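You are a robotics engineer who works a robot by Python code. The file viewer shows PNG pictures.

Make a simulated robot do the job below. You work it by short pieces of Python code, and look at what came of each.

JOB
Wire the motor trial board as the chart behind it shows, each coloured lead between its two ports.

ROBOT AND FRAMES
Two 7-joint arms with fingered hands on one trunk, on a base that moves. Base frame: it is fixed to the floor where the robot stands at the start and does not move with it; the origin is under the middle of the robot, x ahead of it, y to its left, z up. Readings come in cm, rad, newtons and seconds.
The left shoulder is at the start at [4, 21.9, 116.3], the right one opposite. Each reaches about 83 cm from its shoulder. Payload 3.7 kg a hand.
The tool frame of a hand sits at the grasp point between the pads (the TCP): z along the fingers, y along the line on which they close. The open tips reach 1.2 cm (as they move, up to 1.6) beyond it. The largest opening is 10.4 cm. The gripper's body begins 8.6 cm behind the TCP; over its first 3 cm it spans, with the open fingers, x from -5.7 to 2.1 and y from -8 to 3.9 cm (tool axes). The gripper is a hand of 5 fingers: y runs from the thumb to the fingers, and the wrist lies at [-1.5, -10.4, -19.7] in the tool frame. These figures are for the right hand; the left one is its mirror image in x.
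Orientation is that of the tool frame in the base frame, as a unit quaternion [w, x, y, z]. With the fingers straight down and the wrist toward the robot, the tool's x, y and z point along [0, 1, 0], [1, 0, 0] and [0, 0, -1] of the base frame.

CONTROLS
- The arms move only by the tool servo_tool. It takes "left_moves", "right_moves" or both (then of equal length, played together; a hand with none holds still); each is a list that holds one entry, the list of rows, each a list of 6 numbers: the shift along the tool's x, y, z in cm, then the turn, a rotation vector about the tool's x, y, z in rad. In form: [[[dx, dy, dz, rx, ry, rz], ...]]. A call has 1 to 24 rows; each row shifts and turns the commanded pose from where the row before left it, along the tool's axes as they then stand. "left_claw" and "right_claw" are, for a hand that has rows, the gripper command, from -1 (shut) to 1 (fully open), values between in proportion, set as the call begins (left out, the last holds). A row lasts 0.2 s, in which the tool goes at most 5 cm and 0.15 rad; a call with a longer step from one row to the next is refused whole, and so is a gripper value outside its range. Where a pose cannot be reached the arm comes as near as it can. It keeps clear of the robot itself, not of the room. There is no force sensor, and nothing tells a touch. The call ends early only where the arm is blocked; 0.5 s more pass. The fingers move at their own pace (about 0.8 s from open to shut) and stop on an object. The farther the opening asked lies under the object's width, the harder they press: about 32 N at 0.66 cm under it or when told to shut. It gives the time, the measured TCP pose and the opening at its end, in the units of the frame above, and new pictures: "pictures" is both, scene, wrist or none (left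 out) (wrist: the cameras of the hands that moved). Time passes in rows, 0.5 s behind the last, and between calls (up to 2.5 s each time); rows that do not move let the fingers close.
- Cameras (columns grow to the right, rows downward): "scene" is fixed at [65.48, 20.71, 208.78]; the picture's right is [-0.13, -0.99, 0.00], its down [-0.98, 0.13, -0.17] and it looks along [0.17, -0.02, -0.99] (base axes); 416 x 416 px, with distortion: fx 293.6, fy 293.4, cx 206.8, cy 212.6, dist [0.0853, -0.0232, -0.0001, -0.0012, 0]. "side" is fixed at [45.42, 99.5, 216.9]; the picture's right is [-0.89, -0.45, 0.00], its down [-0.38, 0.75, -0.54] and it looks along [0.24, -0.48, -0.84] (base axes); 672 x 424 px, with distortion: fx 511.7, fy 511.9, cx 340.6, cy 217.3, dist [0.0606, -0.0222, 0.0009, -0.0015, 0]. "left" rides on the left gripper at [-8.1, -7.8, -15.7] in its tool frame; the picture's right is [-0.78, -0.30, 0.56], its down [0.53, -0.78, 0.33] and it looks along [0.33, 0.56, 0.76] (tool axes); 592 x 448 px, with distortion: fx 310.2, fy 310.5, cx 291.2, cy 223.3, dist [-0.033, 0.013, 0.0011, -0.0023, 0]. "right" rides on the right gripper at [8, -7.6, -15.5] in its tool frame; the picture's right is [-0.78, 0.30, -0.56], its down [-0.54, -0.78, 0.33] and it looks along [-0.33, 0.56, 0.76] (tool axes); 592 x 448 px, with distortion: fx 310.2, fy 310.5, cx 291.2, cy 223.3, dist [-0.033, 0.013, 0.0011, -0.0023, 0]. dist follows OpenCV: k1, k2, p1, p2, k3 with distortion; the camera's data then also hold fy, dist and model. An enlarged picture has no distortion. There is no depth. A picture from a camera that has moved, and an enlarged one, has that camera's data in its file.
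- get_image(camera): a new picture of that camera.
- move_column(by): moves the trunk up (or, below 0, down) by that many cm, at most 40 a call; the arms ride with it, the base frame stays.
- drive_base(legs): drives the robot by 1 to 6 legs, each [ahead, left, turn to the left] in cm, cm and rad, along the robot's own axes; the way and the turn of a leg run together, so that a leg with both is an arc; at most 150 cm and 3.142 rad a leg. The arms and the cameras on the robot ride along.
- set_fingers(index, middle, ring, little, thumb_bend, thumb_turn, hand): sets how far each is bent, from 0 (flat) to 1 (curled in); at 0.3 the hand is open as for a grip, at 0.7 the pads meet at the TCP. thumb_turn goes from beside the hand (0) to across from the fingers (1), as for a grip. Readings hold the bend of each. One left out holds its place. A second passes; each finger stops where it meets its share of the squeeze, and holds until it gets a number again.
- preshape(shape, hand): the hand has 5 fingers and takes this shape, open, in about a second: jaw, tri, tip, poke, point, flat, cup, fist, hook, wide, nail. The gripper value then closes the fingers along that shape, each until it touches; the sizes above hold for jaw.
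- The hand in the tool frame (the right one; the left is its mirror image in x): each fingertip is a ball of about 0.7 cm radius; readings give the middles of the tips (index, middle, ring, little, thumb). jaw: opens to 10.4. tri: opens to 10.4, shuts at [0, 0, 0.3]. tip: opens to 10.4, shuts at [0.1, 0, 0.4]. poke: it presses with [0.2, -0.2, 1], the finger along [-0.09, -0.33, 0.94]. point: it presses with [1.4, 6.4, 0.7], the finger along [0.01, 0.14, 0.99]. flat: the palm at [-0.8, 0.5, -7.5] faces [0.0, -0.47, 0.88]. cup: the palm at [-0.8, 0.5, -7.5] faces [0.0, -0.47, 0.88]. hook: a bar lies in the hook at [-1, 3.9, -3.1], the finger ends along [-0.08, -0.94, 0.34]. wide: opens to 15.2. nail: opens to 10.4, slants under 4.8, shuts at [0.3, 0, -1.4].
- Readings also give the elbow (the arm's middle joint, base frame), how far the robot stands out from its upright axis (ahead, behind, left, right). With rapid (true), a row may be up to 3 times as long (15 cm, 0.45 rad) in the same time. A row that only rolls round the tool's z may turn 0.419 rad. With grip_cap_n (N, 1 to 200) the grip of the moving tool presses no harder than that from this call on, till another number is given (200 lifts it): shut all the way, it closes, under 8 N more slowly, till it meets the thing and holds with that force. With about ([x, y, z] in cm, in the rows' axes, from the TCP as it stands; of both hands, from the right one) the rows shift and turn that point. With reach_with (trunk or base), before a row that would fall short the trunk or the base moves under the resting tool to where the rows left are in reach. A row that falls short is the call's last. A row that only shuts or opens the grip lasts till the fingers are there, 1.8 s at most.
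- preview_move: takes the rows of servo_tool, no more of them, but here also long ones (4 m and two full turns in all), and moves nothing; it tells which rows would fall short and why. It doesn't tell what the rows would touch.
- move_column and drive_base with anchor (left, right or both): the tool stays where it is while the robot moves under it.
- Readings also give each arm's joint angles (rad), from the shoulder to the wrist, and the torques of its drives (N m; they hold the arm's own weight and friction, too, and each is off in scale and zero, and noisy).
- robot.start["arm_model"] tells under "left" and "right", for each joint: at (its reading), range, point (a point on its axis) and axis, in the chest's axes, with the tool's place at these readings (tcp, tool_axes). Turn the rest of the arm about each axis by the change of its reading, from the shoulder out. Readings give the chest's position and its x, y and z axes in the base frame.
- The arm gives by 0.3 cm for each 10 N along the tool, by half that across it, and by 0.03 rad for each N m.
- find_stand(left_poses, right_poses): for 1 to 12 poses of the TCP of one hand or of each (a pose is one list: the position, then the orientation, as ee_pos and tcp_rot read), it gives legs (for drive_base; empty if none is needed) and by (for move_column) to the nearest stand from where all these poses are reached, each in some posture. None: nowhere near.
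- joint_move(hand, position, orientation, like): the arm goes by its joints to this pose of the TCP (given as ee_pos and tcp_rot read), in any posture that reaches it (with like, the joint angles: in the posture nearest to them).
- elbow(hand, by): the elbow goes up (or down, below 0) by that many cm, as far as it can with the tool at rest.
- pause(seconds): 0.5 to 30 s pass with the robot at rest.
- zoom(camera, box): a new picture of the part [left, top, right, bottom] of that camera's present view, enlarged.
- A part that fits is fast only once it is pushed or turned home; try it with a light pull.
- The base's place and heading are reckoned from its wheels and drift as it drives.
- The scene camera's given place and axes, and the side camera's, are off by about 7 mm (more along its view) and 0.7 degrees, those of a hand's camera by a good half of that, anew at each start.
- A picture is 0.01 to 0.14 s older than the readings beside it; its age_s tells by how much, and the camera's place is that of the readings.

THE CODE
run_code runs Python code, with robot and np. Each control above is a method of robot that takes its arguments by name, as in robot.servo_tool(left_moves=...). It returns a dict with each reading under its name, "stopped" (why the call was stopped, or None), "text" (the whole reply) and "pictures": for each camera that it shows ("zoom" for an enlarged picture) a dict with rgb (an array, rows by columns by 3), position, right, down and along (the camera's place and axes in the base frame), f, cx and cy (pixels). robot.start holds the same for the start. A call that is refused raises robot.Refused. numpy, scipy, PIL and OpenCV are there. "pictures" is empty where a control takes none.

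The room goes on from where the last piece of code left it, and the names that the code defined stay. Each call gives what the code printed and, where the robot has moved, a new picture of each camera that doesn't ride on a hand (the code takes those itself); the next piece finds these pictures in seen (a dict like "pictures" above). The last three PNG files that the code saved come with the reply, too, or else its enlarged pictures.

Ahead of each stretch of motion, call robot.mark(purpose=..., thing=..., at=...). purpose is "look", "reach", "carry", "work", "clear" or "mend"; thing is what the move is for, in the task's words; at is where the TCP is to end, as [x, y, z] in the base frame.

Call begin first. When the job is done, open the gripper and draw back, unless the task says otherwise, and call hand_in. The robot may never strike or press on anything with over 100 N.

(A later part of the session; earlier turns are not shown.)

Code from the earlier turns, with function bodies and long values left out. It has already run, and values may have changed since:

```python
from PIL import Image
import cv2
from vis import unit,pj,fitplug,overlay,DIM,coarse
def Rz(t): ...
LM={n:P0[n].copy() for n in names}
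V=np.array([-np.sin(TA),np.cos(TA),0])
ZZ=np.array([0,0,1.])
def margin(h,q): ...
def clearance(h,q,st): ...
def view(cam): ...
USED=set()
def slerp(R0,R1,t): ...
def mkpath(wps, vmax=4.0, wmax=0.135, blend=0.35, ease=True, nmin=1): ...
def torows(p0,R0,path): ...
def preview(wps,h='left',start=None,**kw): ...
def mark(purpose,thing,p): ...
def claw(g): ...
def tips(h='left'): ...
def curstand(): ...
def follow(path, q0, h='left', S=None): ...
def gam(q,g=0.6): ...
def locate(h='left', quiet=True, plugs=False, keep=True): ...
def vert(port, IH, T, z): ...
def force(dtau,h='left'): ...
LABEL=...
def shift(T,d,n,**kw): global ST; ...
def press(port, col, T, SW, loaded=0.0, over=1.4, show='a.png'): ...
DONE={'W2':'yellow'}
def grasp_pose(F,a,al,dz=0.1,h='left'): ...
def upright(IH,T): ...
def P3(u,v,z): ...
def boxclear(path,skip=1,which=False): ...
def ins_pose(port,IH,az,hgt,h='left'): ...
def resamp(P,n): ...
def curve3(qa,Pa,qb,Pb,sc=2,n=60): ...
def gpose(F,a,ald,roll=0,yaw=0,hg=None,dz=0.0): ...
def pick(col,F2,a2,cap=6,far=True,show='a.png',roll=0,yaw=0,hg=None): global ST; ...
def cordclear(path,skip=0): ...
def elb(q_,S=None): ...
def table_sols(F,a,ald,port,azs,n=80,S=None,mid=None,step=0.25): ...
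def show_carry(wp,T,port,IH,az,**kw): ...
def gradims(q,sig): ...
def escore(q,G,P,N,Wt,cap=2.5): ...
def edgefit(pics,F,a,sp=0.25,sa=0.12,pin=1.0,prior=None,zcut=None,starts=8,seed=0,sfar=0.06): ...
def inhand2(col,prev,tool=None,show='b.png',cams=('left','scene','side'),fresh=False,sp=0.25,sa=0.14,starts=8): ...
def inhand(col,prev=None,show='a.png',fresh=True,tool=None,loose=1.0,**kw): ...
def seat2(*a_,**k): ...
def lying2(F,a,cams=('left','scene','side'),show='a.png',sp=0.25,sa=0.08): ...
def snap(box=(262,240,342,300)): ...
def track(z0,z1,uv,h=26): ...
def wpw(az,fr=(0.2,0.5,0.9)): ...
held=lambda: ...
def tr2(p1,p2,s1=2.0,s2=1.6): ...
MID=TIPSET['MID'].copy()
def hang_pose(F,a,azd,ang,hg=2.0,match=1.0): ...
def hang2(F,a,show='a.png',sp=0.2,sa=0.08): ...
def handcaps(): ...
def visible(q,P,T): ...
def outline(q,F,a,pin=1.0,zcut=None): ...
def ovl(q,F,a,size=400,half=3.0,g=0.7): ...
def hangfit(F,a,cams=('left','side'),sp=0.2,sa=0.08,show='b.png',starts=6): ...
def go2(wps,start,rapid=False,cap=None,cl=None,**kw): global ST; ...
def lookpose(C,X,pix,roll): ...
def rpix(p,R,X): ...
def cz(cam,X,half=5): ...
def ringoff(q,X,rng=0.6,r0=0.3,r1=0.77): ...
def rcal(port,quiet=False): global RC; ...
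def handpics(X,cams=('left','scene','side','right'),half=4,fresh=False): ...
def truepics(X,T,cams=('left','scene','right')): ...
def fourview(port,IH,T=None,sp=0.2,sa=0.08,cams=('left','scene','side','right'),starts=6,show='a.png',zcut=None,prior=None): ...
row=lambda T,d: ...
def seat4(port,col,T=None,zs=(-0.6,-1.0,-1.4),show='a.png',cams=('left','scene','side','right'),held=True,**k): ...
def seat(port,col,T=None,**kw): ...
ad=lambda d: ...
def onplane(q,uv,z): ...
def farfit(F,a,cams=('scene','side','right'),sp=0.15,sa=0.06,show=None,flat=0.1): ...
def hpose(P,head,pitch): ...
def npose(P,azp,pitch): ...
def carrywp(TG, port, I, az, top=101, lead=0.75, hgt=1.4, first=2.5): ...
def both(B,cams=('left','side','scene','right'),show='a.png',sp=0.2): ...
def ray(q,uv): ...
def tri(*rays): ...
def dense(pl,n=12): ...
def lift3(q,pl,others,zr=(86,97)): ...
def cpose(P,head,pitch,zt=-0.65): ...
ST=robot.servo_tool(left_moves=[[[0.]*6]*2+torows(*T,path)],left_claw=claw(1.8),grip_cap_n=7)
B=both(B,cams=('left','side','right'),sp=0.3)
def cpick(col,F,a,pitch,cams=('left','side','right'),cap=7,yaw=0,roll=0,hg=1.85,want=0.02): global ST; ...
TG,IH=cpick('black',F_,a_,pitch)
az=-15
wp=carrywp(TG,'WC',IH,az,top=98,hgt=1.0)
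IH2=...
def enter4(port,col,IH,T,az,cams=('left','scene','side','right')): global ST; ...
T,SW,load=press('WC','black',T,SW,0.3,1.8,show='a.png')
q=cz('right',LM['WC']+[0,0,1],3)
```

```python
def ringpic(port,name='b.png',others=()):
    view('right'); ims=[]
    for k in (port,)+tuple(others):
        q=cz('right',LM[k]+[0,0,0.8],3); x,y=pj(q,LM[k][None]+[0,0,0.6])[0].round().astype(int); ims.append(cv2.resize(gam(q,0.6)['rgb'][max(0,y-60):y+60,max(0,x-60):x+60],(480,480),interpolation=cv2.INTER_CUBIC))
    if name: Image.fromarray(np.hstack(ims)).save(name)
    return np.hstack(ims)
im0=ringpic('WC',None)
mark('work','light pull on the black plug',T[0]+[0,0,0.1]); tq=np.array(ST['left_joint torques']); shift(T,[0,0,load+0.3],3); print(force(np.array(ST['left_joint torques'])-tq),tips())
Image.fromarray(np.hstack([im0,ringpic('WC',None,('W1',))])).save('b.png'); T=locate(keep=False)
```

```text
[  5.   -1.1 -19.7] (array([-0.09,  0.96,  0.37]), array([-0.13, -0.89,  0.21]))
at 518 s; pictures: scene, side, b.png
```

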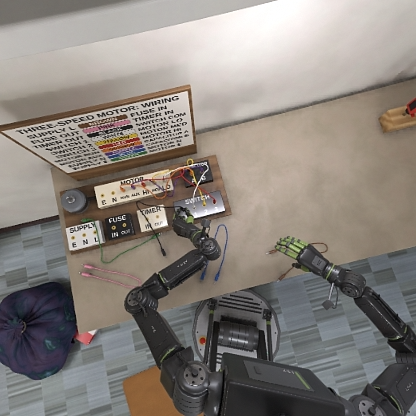

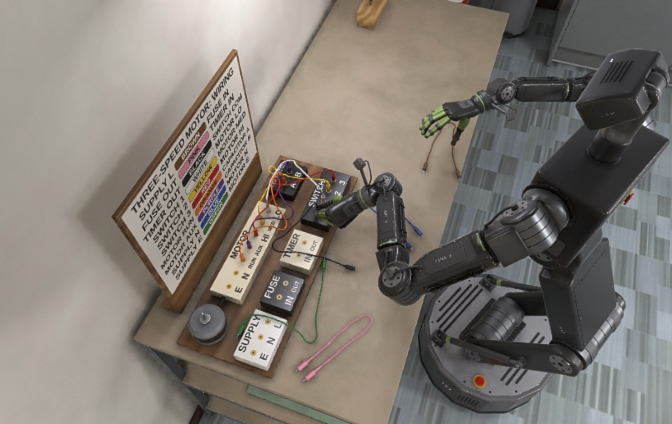

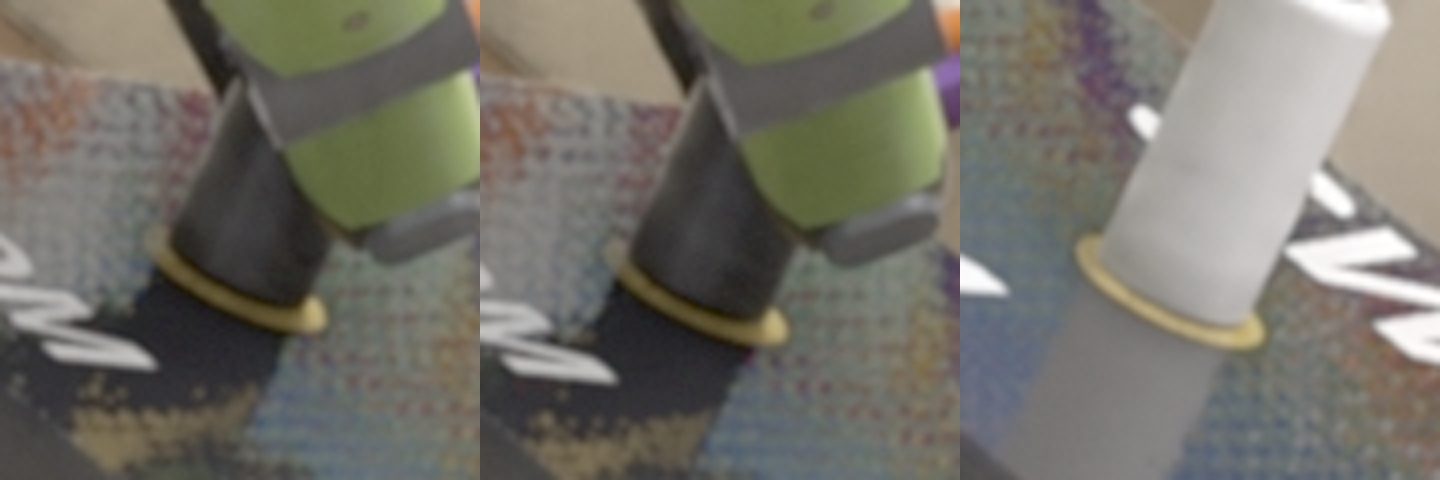

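```python
USED.add('WC'); DONE['WC']='black'; view('side'); view('scene'); rcal('TO')
r=B[0]; qc=cz('scene',P3(86,29,88),13); qs1=cz('side',P3(86,29,88),13)
Image.fromarray(np.hstack([cv2.resize(gam(qc,0.65)['rgb'],(640,640)),cv2.resize(gam(qs1,0.65)['rgb'],(1019,640))])).save('b.png')
F_,a_,im=farfit(r[0],r[1],cams=('scene','side','right'),sp=0.8,sa=0.2,flat=0.2,show='a.png')
```

```text
rcal: no ring
farfit u,v [75.62 28.97] rest -0.01 az -170.3 tilt -18.8 [66.9 61.1 42.4]
at 518 s; pictures: b.png, a.png
```

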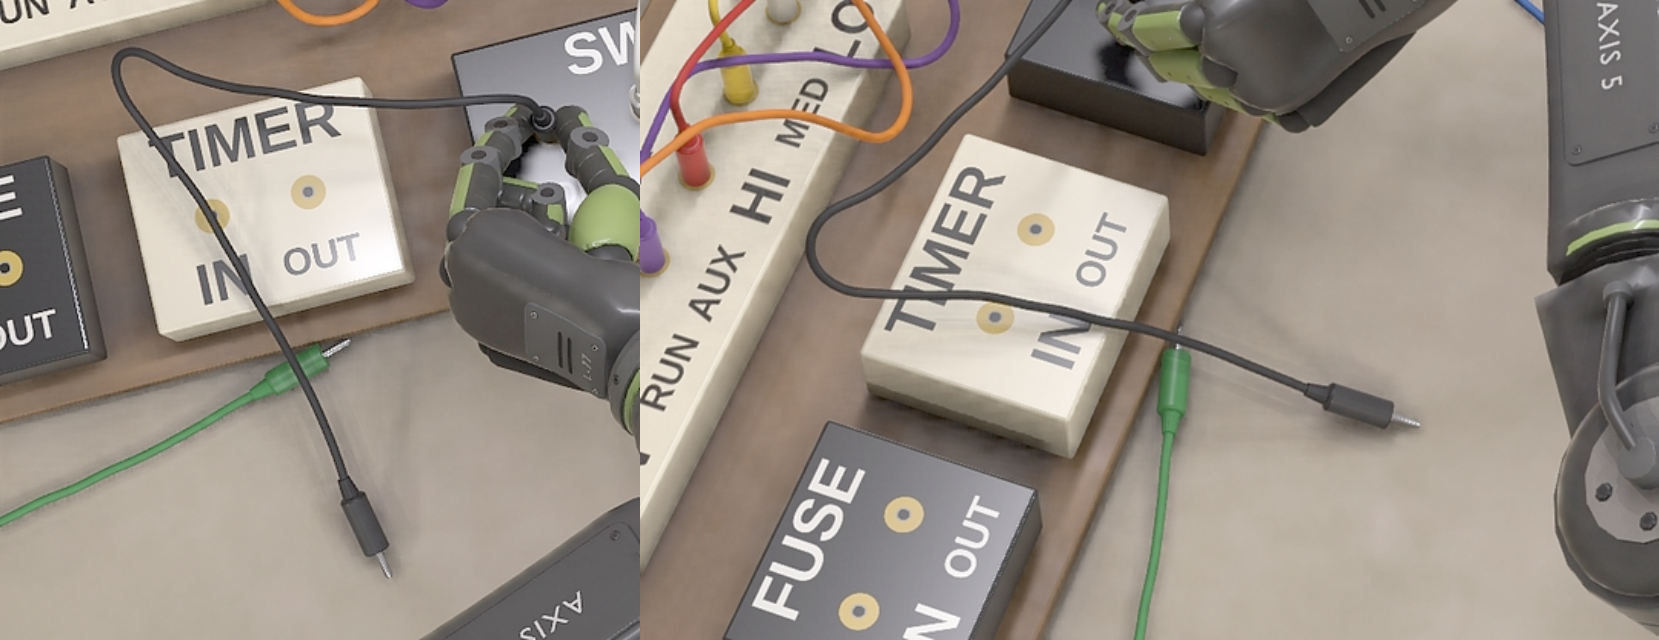

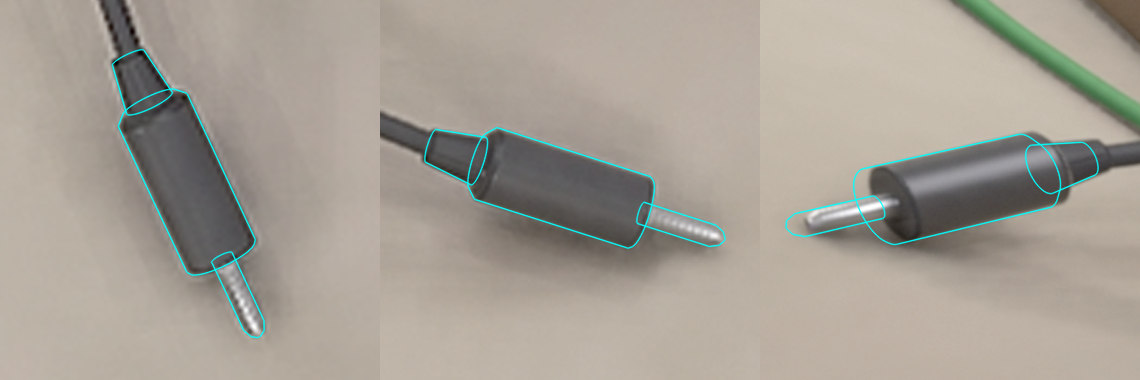

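```python
def leave_to(T,F,a,pitch,thing,gap=1.9,top=99.5,backd=3.5,up=2.2,hend=4.0,check=False,side=0):
    global ST
    pg,Rg=grasp_pose(F,a,np.radians(pitch),dz=0); f=unit([T[1][0,2],T[1][1,2],0]); p1=T[0]-backd*f+[0,0,up]; m=(p1+pg)/2+side*V; m[2]=top
    h=lambda R:np.arctan2(R[1,1],R[0,1]); dy=(h(Rg)-h(T[1])+np.pi)%(2*np.pi)-np.pi; R1=Rz(-dy)@Rg; Rm=lambda fy,fr:Rz(fy*dy)@slerp(T[1],R1,fr)
    wp=[(p1,T[1]),(m,Rm(0.3,0.55)),(pg+[0,0,hend+3.5],Rm(0.88,0.95)),(pg+[0,0,hend],Rg)]
    path=mkpath([T]+wp,vmax=3.5); qs,e=follow(path+[(pg,Rg)],ST['left_joint angles']); r=preview(wp+[(pg,Rg)],start=T)['text'].split('\n')[0]
    print(len(path),round(e,3),qs[-1].round(2),'mg %.2f ac %.1f'%(margin('left',qs[-1]),min(clearance('left',x,curstand()) for x in qs)),boxclear(path[2:]+[(pg,Rg)],1,True),r[:200])
    if check: return
    assert r.startswith('every')
    mark('reach',thing,pg); ST=robot.servo_tool(left_moves=[[[0.]*6]+torows(*T,path)],left_claw=claw(gap),grip_cap_n=200); print(ST['stopped'],ST['clock'],tips())
pitch=69; leave_to(T,F_,a_,pitch,'second plug of the black lead'); rcal('TO')
B=both([(F_,a_)],cams=('left','scene','right'),sp=0.25); F_,a_=B[0]
```

```text
13 0.0 [ 1.44  0.94 -1.93  1.38  1.53 -1.83  2.5 ] mg 0.18 ac 7.3 (1.82, 11, (10, 7)) every row is in reach
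None 521.6 (array([0.08, 1.67, 0.45]), array([-0.1 , -1.83,  0.32]))
rcal [('TI', [-0.09, -0.11], 0.68), ('TO', [-0.09, -0.12], 0.71)] [ 0.11 -0.14 -0.21]
[57.4 26.2 53.6] [ 0.01 -0.02 -0.03] [ 0.09 -0.    0.  ] az -170.4 tilt -18.8 rest -0.01
at 522 s; pictures: scene, side, a.png
```

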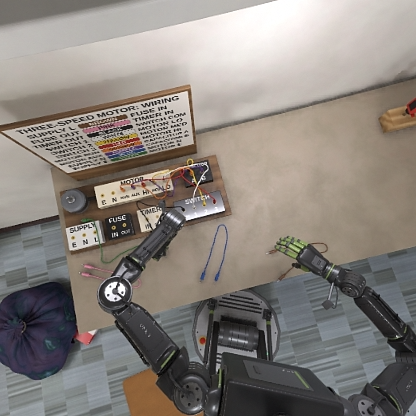

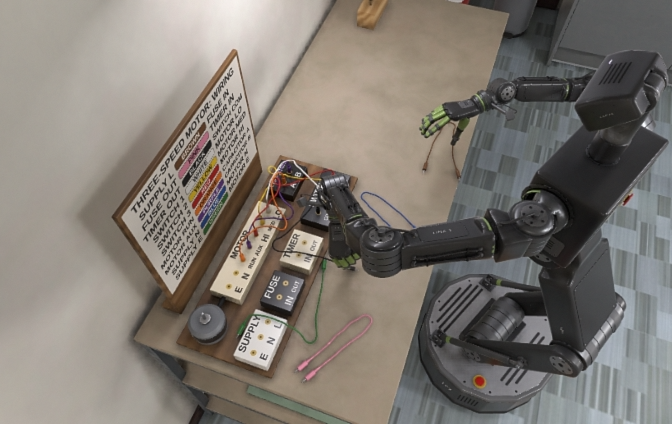

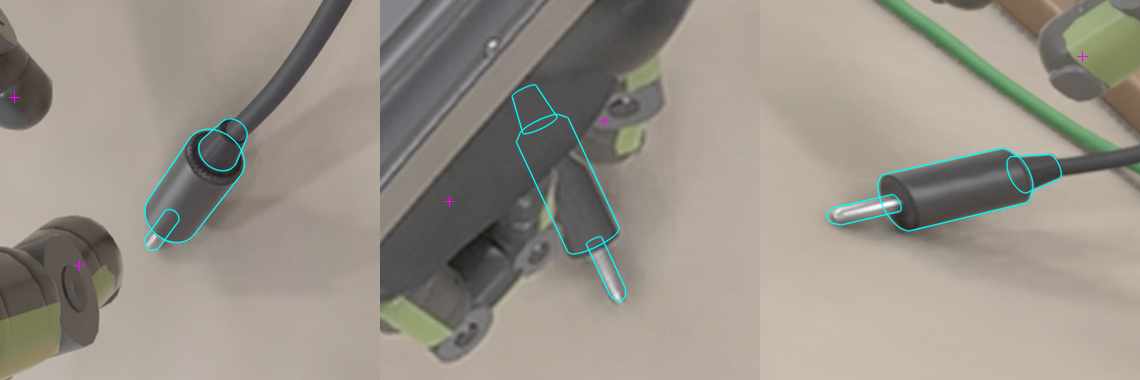

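```python
TG,IH=cpick('black',F_,a_,67,cams=('left','side','right'))
ti,th=tips(); nn=unit([-IH[1][2],0,IH[1][0]]); off=((ti+th)/2-IH[0])@nn; assert held() and -0.15<off<0.2
az=-10; wp=carrywp(TG,'TO',IH,az,top=98,hgt=0.9); assert show_carry(wp,TG,'TO',IH,az,vmax=3,wmax=0.12)
mark('carry','black lead to TIMER OUT',wp[-1][0]); go2(wp,TG,vmax=3,wmax=0.12); print(held())
if held(): T,IH2,pics=fourview('TO',IH,sp=0.25,sa=0.12,starts=10,show='c.png')
```

```text
go 4 rows; off [0.06 0.28 0.12] [ 0.3 -0.1 -0. ] gap 1.95 q [1.47, 0.93, -1.96, 1.37, 1.56, -1.84, 2.48]
hangfit [36.4  7.4 34.2] [ 0.09 -0.11 -0.17] rest -0.01 tips inside of axis 0.02 side 0.00 along -0.25 [0.74 0.01 0.68]
shut 0.54 (array([-0.13,  0.78,  0.42]), array([ 0.03, -1.31,  0.33]))
inhand2 al 49.7 yaw 1.0 h 1.99 off 0.06 y 0.16 tip [ 2.59 -0.04  2.53] [ 0.02 -0.01 -0.01] [32.4 16.5 24.5] [-77.8, -77.6, -76.9, -69.6]
-10 14 e 0.00 [ 0.84  1.16 -1.22  1.9   0.21 -1.62  2.96] mg 0.04 ac 8.1 (3.29, 10, (2, 1)) {'yellow': 11.6, 'red': 11.1, 'purple': 8.8, 'orange': 8.3} every row is in reach
go2 14 rows; off [-0.02  0.21  0.21] gap 0.3 clock 527.8 q [ 0.95  1.18 -1.35  1.91  0.24 -1.6   3.01] (array([-0.1 ,  0.96,  0.52]), array([-0.03, -1.18,  0.25]))
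True
[25.2 36.7 34.4 33.5] [0.   0.03 0.  ] tip u 0.06 v -0.01 z 1.10 lean u 1.0 v -2.8 [ 1.42 -0.05  1.65] [ 0.75 -0.03  0.66]
at 528 s; pictures: scene, side, b.png, a.png, c.png
```

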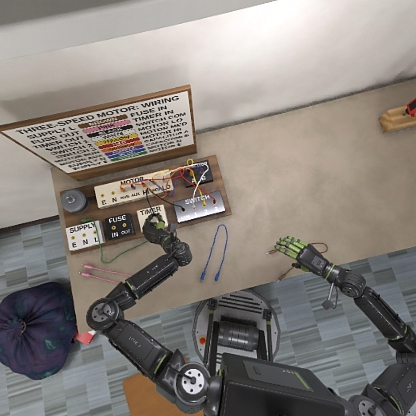

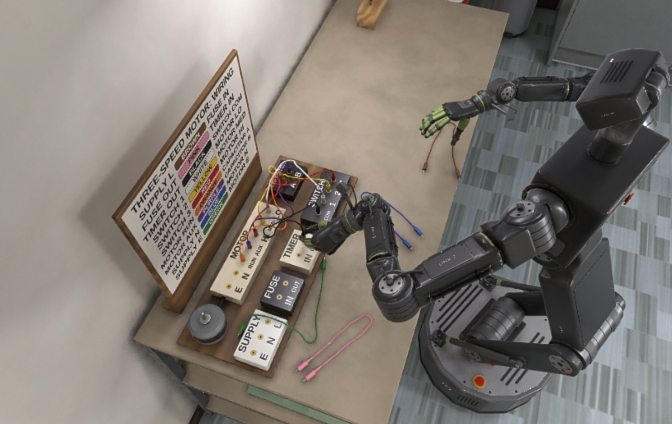

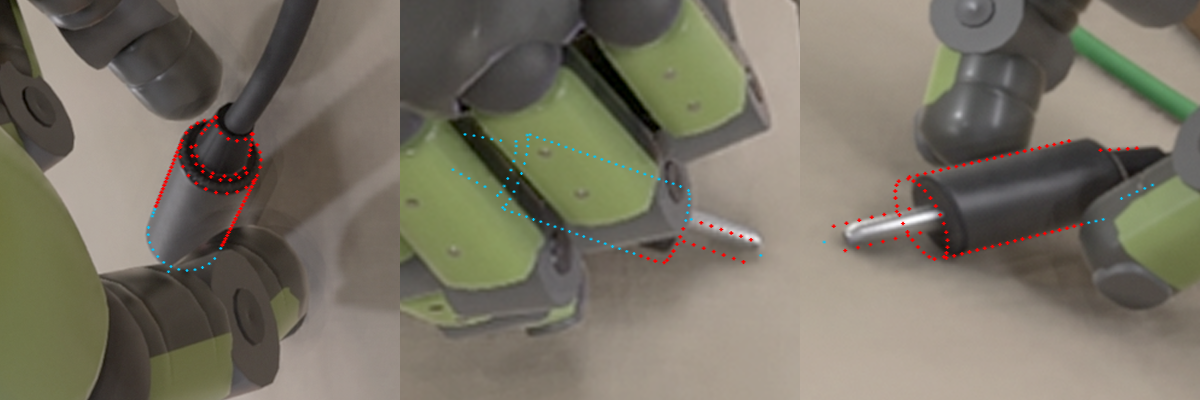

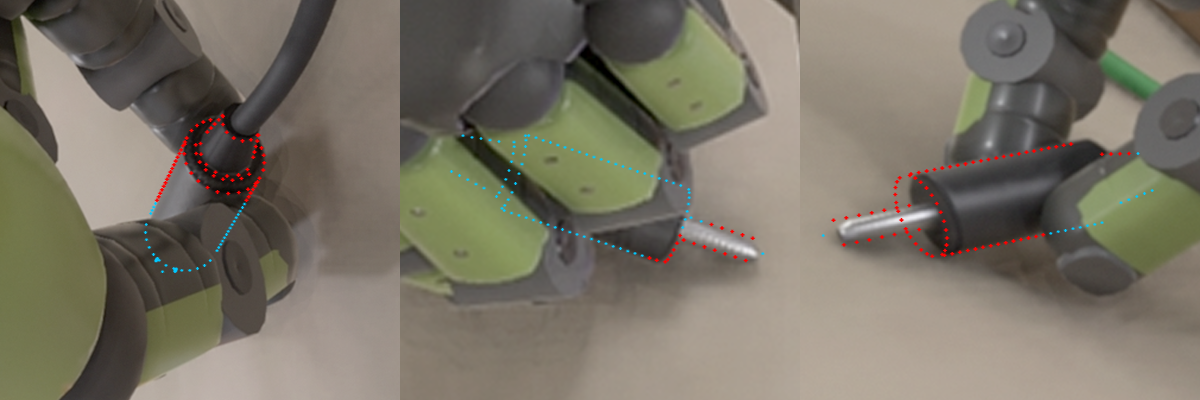

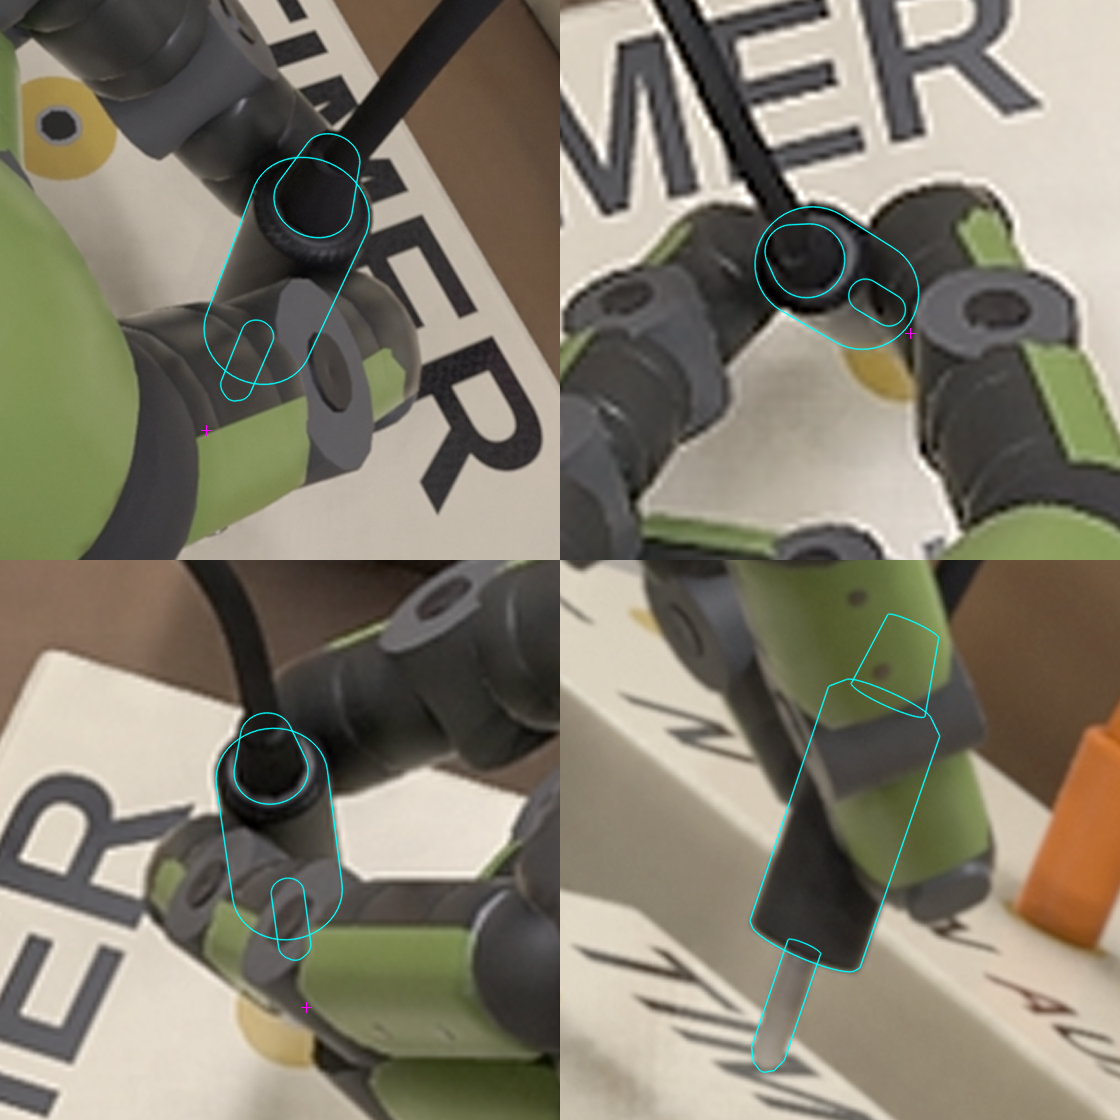

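```python
def enter4(port,col,IH,T,az,cams=('left','scene','side','right'),fv=None):
    global ST
    fv=fv or fourview; X=LM[port]; mark('work',col+' lead into '+LABEL[port],ins_pose(port,IH,az,-1.42)[0])
    for it in range(3):
        e=T[0]+T[1]@(IH[0]+1.42*IH[1])-X; a=T[1]@IH[1]; lean=np.degrees(np.hypot(a[0],a[1]))
        if np.hypot(*e[:2])<0.23 and e[2]<0.55 and lean<4.5: break
        p,R=vert(port,IH,(None,slerp(T[1],upright(IH,T),0.8) if lean>3.5 else T[1]),0.3); p[:2]+=e[:2]*min(0.4,0.1/max(1e-3,np.hypot(*e[:2])))
        go2([(p,R)],T,vmax=0.45,wmax=0.04,ease=False)
        T,IH,pics=fv(port,IH,sp=0.15,sa=0.05,cams=cams,show='b.png')
    e=T[0]+T[1]@(IH[0]+1.42*IH[1])-X; assert np.hypot(*e[:2])<0.24 and e[2]>0.05,'aim'
    tq=np.array(ST['left_joint torques']); d1=np.r_[-0.65*e[:2],-max(0,e[2]-0.15)]
    ST=robot.servo_tool(left_moves=[[row(T,d1)]+[row(T,-0.25*ZZ)]*3]); fo=force(np.array(ST['left_joint torques'])-tq); print(tips(),fo)
    T,IH,pics=fv(port,IH,sp=0.15,sa=0.05,cams=cams,zcut=X[2]); e=T[0]+T[1]@(IH[0]+1.42*IH[1])-X
    assert e[2]<-0.25 and np.hypot(*e[:2])<0.2,'not entered'
    G=T[0]+T[1]@(IH[0]-1.8*IH[1]); shift(T,np.r_[(X-G)[:2]*0.5,-(e[2]+0.8+0.15)],2); fo=force(np.array(ST['left_joint torques'])-tq)
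    T=locate(keep=False); SW=seat4(port,col,T,zs=(-0.6,-0.9),show='c.png',cams=cams); e=T[0]+T[1]@MID-(SW[0]-1.8*SW[1]); f=unit([T[1][0,2],T[1][1,2],0])
    print('force',fo,'pinch rel plug: fw %.2f side %.2f up %.2f'%(e@f,e@np.cross(ZZ,f),e[2]),tips()); return T,SW
T,SW=enter4('TO','black',IH2,T,az)
```

```text
go2 2 rows; off [-0.06  0.02  0.01] gap 0.3 clock 528.5 q [ 0.9   1.17 -1.31  1.9   0.22 -1.6   3.01] (array([-0.1 ,  0.96,  0.52]), array([-0.03, -1.18,  0.25]))
[28.1 42.  34.  31.2] [-0.    0.    0.02] tip u -0.00 v 0.05 z 0.25 lean u 1.9 v -1.3 [1.38 0.06 1.73] [0.74 0.   0.67]
(array([-0.1 ,  0.96,  0.52]), array([-0.02, -1.23,  0.3 ])) [-4.3 -0.7  6.4]
[30.3 47.8 30.9 29.9] [-0.01 -0.   -0.  ] tip u 0.06 v 0.03 z -0.49 lean u 2.7 v 0.5 [1.38 0.08 1.69] [0.73 0.03 0.68]
seat4 TO black gap 0.73 lean u 1.2 v 0.8 [28.9 43.3 31.9 26.5] [-0.01  0.01 -0.01]
force [-2.7 -0.   6. ] pinch rel plug: fw -0.02 side 0.02 up 0.07 (array([-0.1 ,  0.96,  0.52]), array([-0.02, -1.23,  0.3 ]))
at 530 s; pictures: scene, side, b.png, a.png, c.png
```

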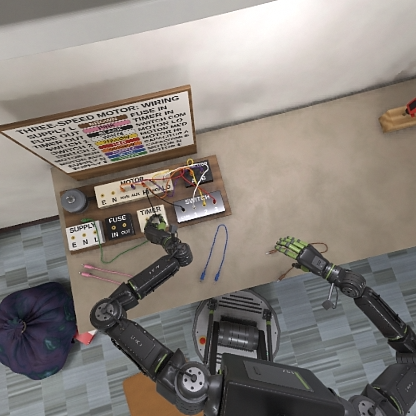

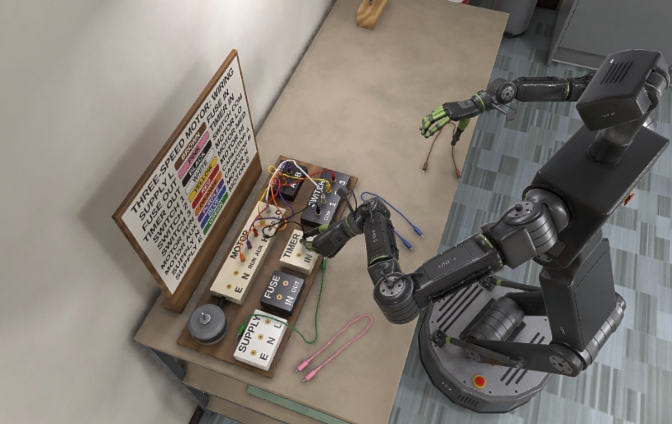

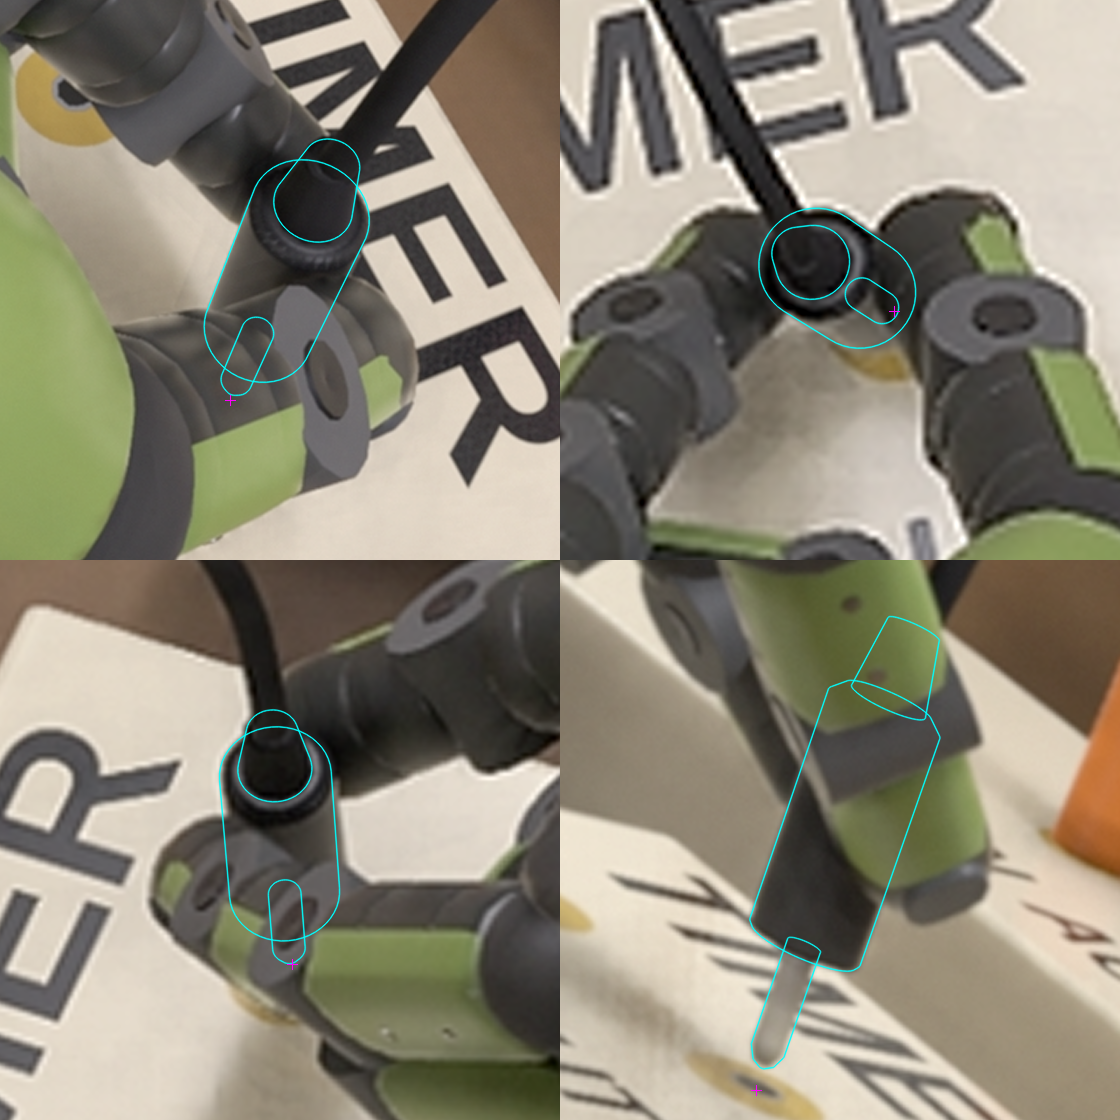

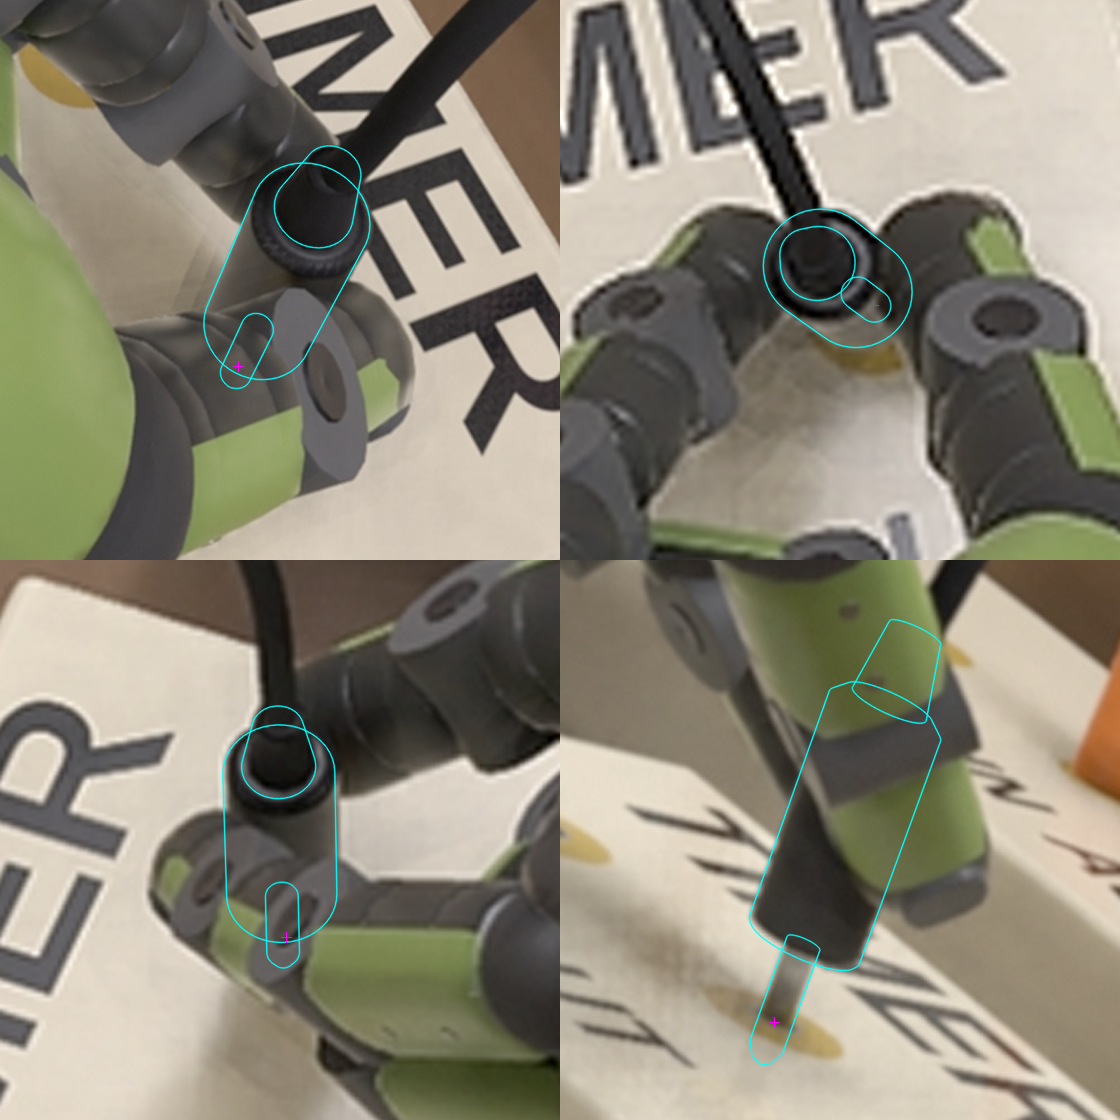

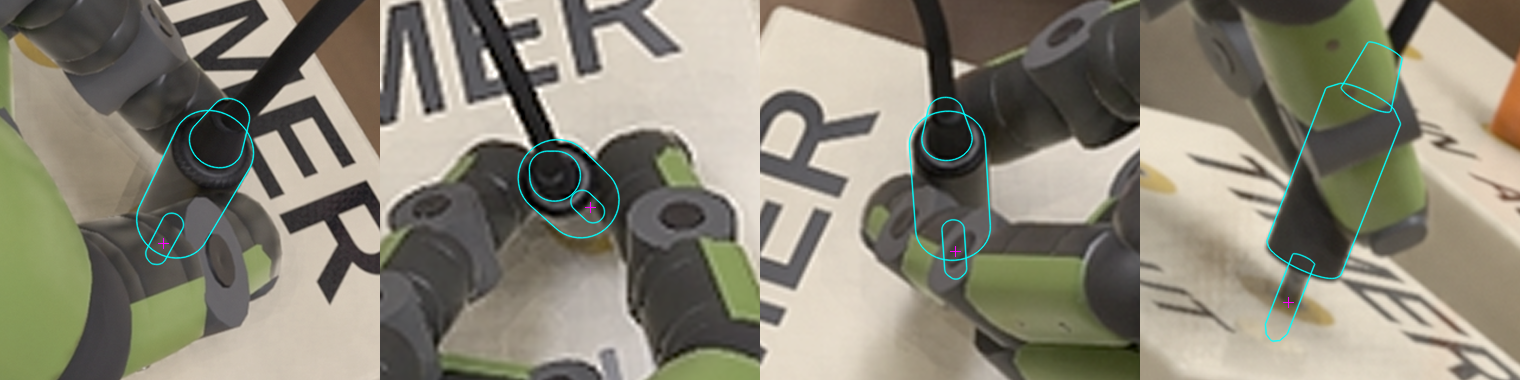

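```python
T,SW,load=press('TO','black',T,SW,0.3,1.85,show='a.png'); im0=ringpic('TO','b.png',('WC','W1'))
```

```text
seat4 TO black gap 0.00 lean u -0.3 v -2.3 [28.3 33.8 28.7 18.2] [-0.01  0.01  0.02]
force [-2.3 -0.  19. ] load 1.24 pinch rel plug: fw -0.02 side -0.15 up -0.12
at 532 s; pictures: scene, side, a.png, b.png
```

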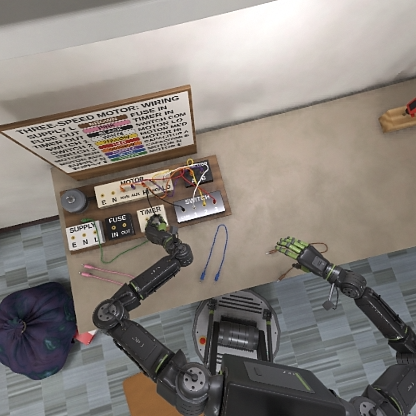

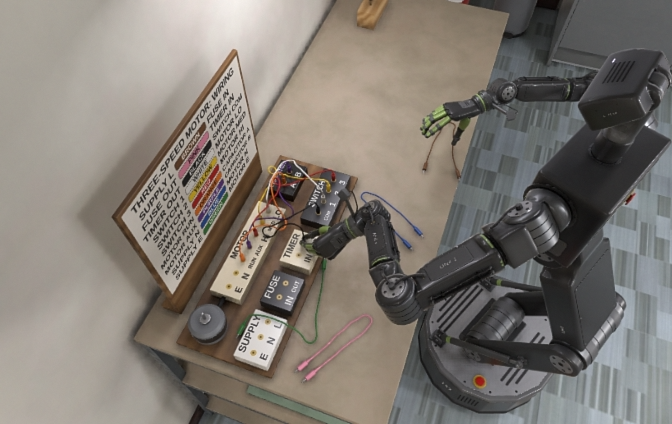

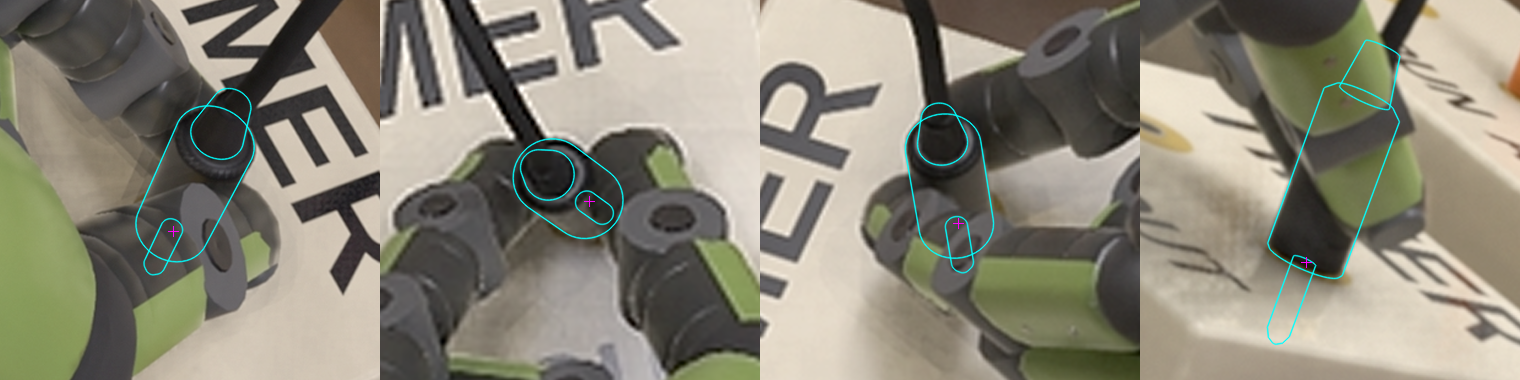

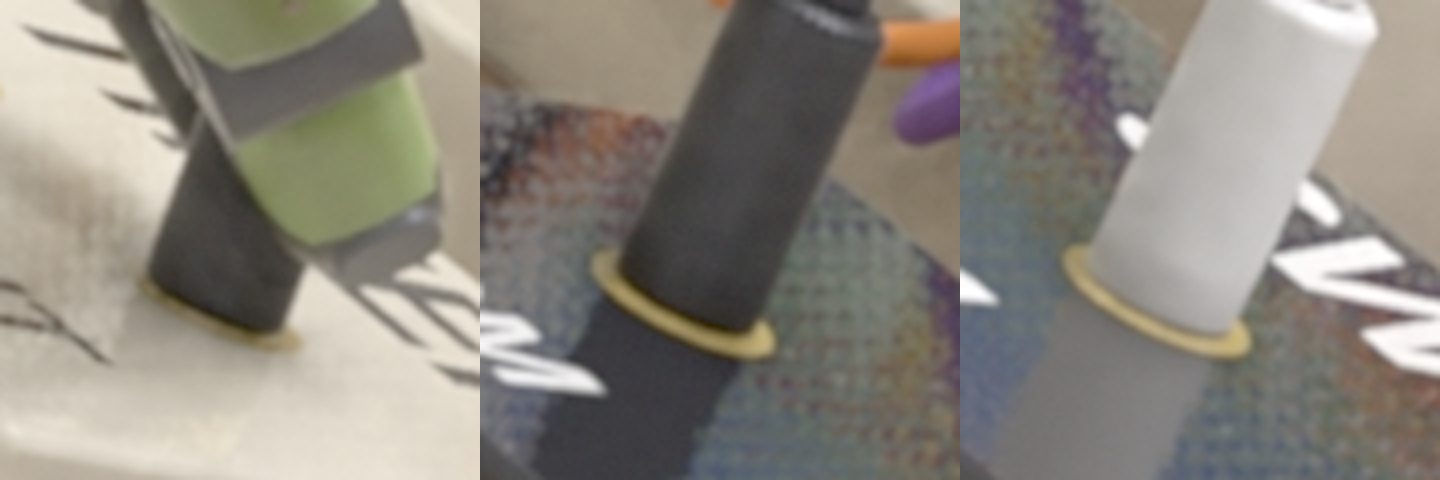

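```python
mark('work','light pull on the black plug',T[0]+[0,0,0.1]); tq=np.array(ST['left_joint torques']); shift(T,[0,0,load+0.3],3); print(force(np.array(ST['left_joint torques'])-tq),tips())
T=locate(keep=False); Image.fromarray(np.hstack([im0[:,:480],ringpic('TO',None)])).save('c.png')
view('side'); view('scene'); rcal('FI'); Xg=P3(84,50,88)
qs1=cz('side',Xg,17); qs2=cz('scene',Xg,18); qs3=cz('right',Xg,14)
Image.fromarray(cv2.resize(gam(qs1,0.75)['rgb'],None,fx=2,fy=2,interpolation=cv2.INTER_CUBIC)).save('a.png')
Image.fromarray(np.hstack([cv2.resize(gam(qs2,0.75)['rgb'],(832,832),interpolation=cv2.INTER_CUBIC),cv2.resize(gam(qs3,0.75)['rgb'],(1095,832),interpolation=cv2.INTER_CUBIC)])).save('b.png')
```

```text
[  7.2  -2.8 -26.2] (array([-0.12,  1.  ,  0.54]), array([-0.04, -0.95,  0.21]))
rcal: no ring
at 533 s; pictures: scene, side, c.png, a.png, b.png
```

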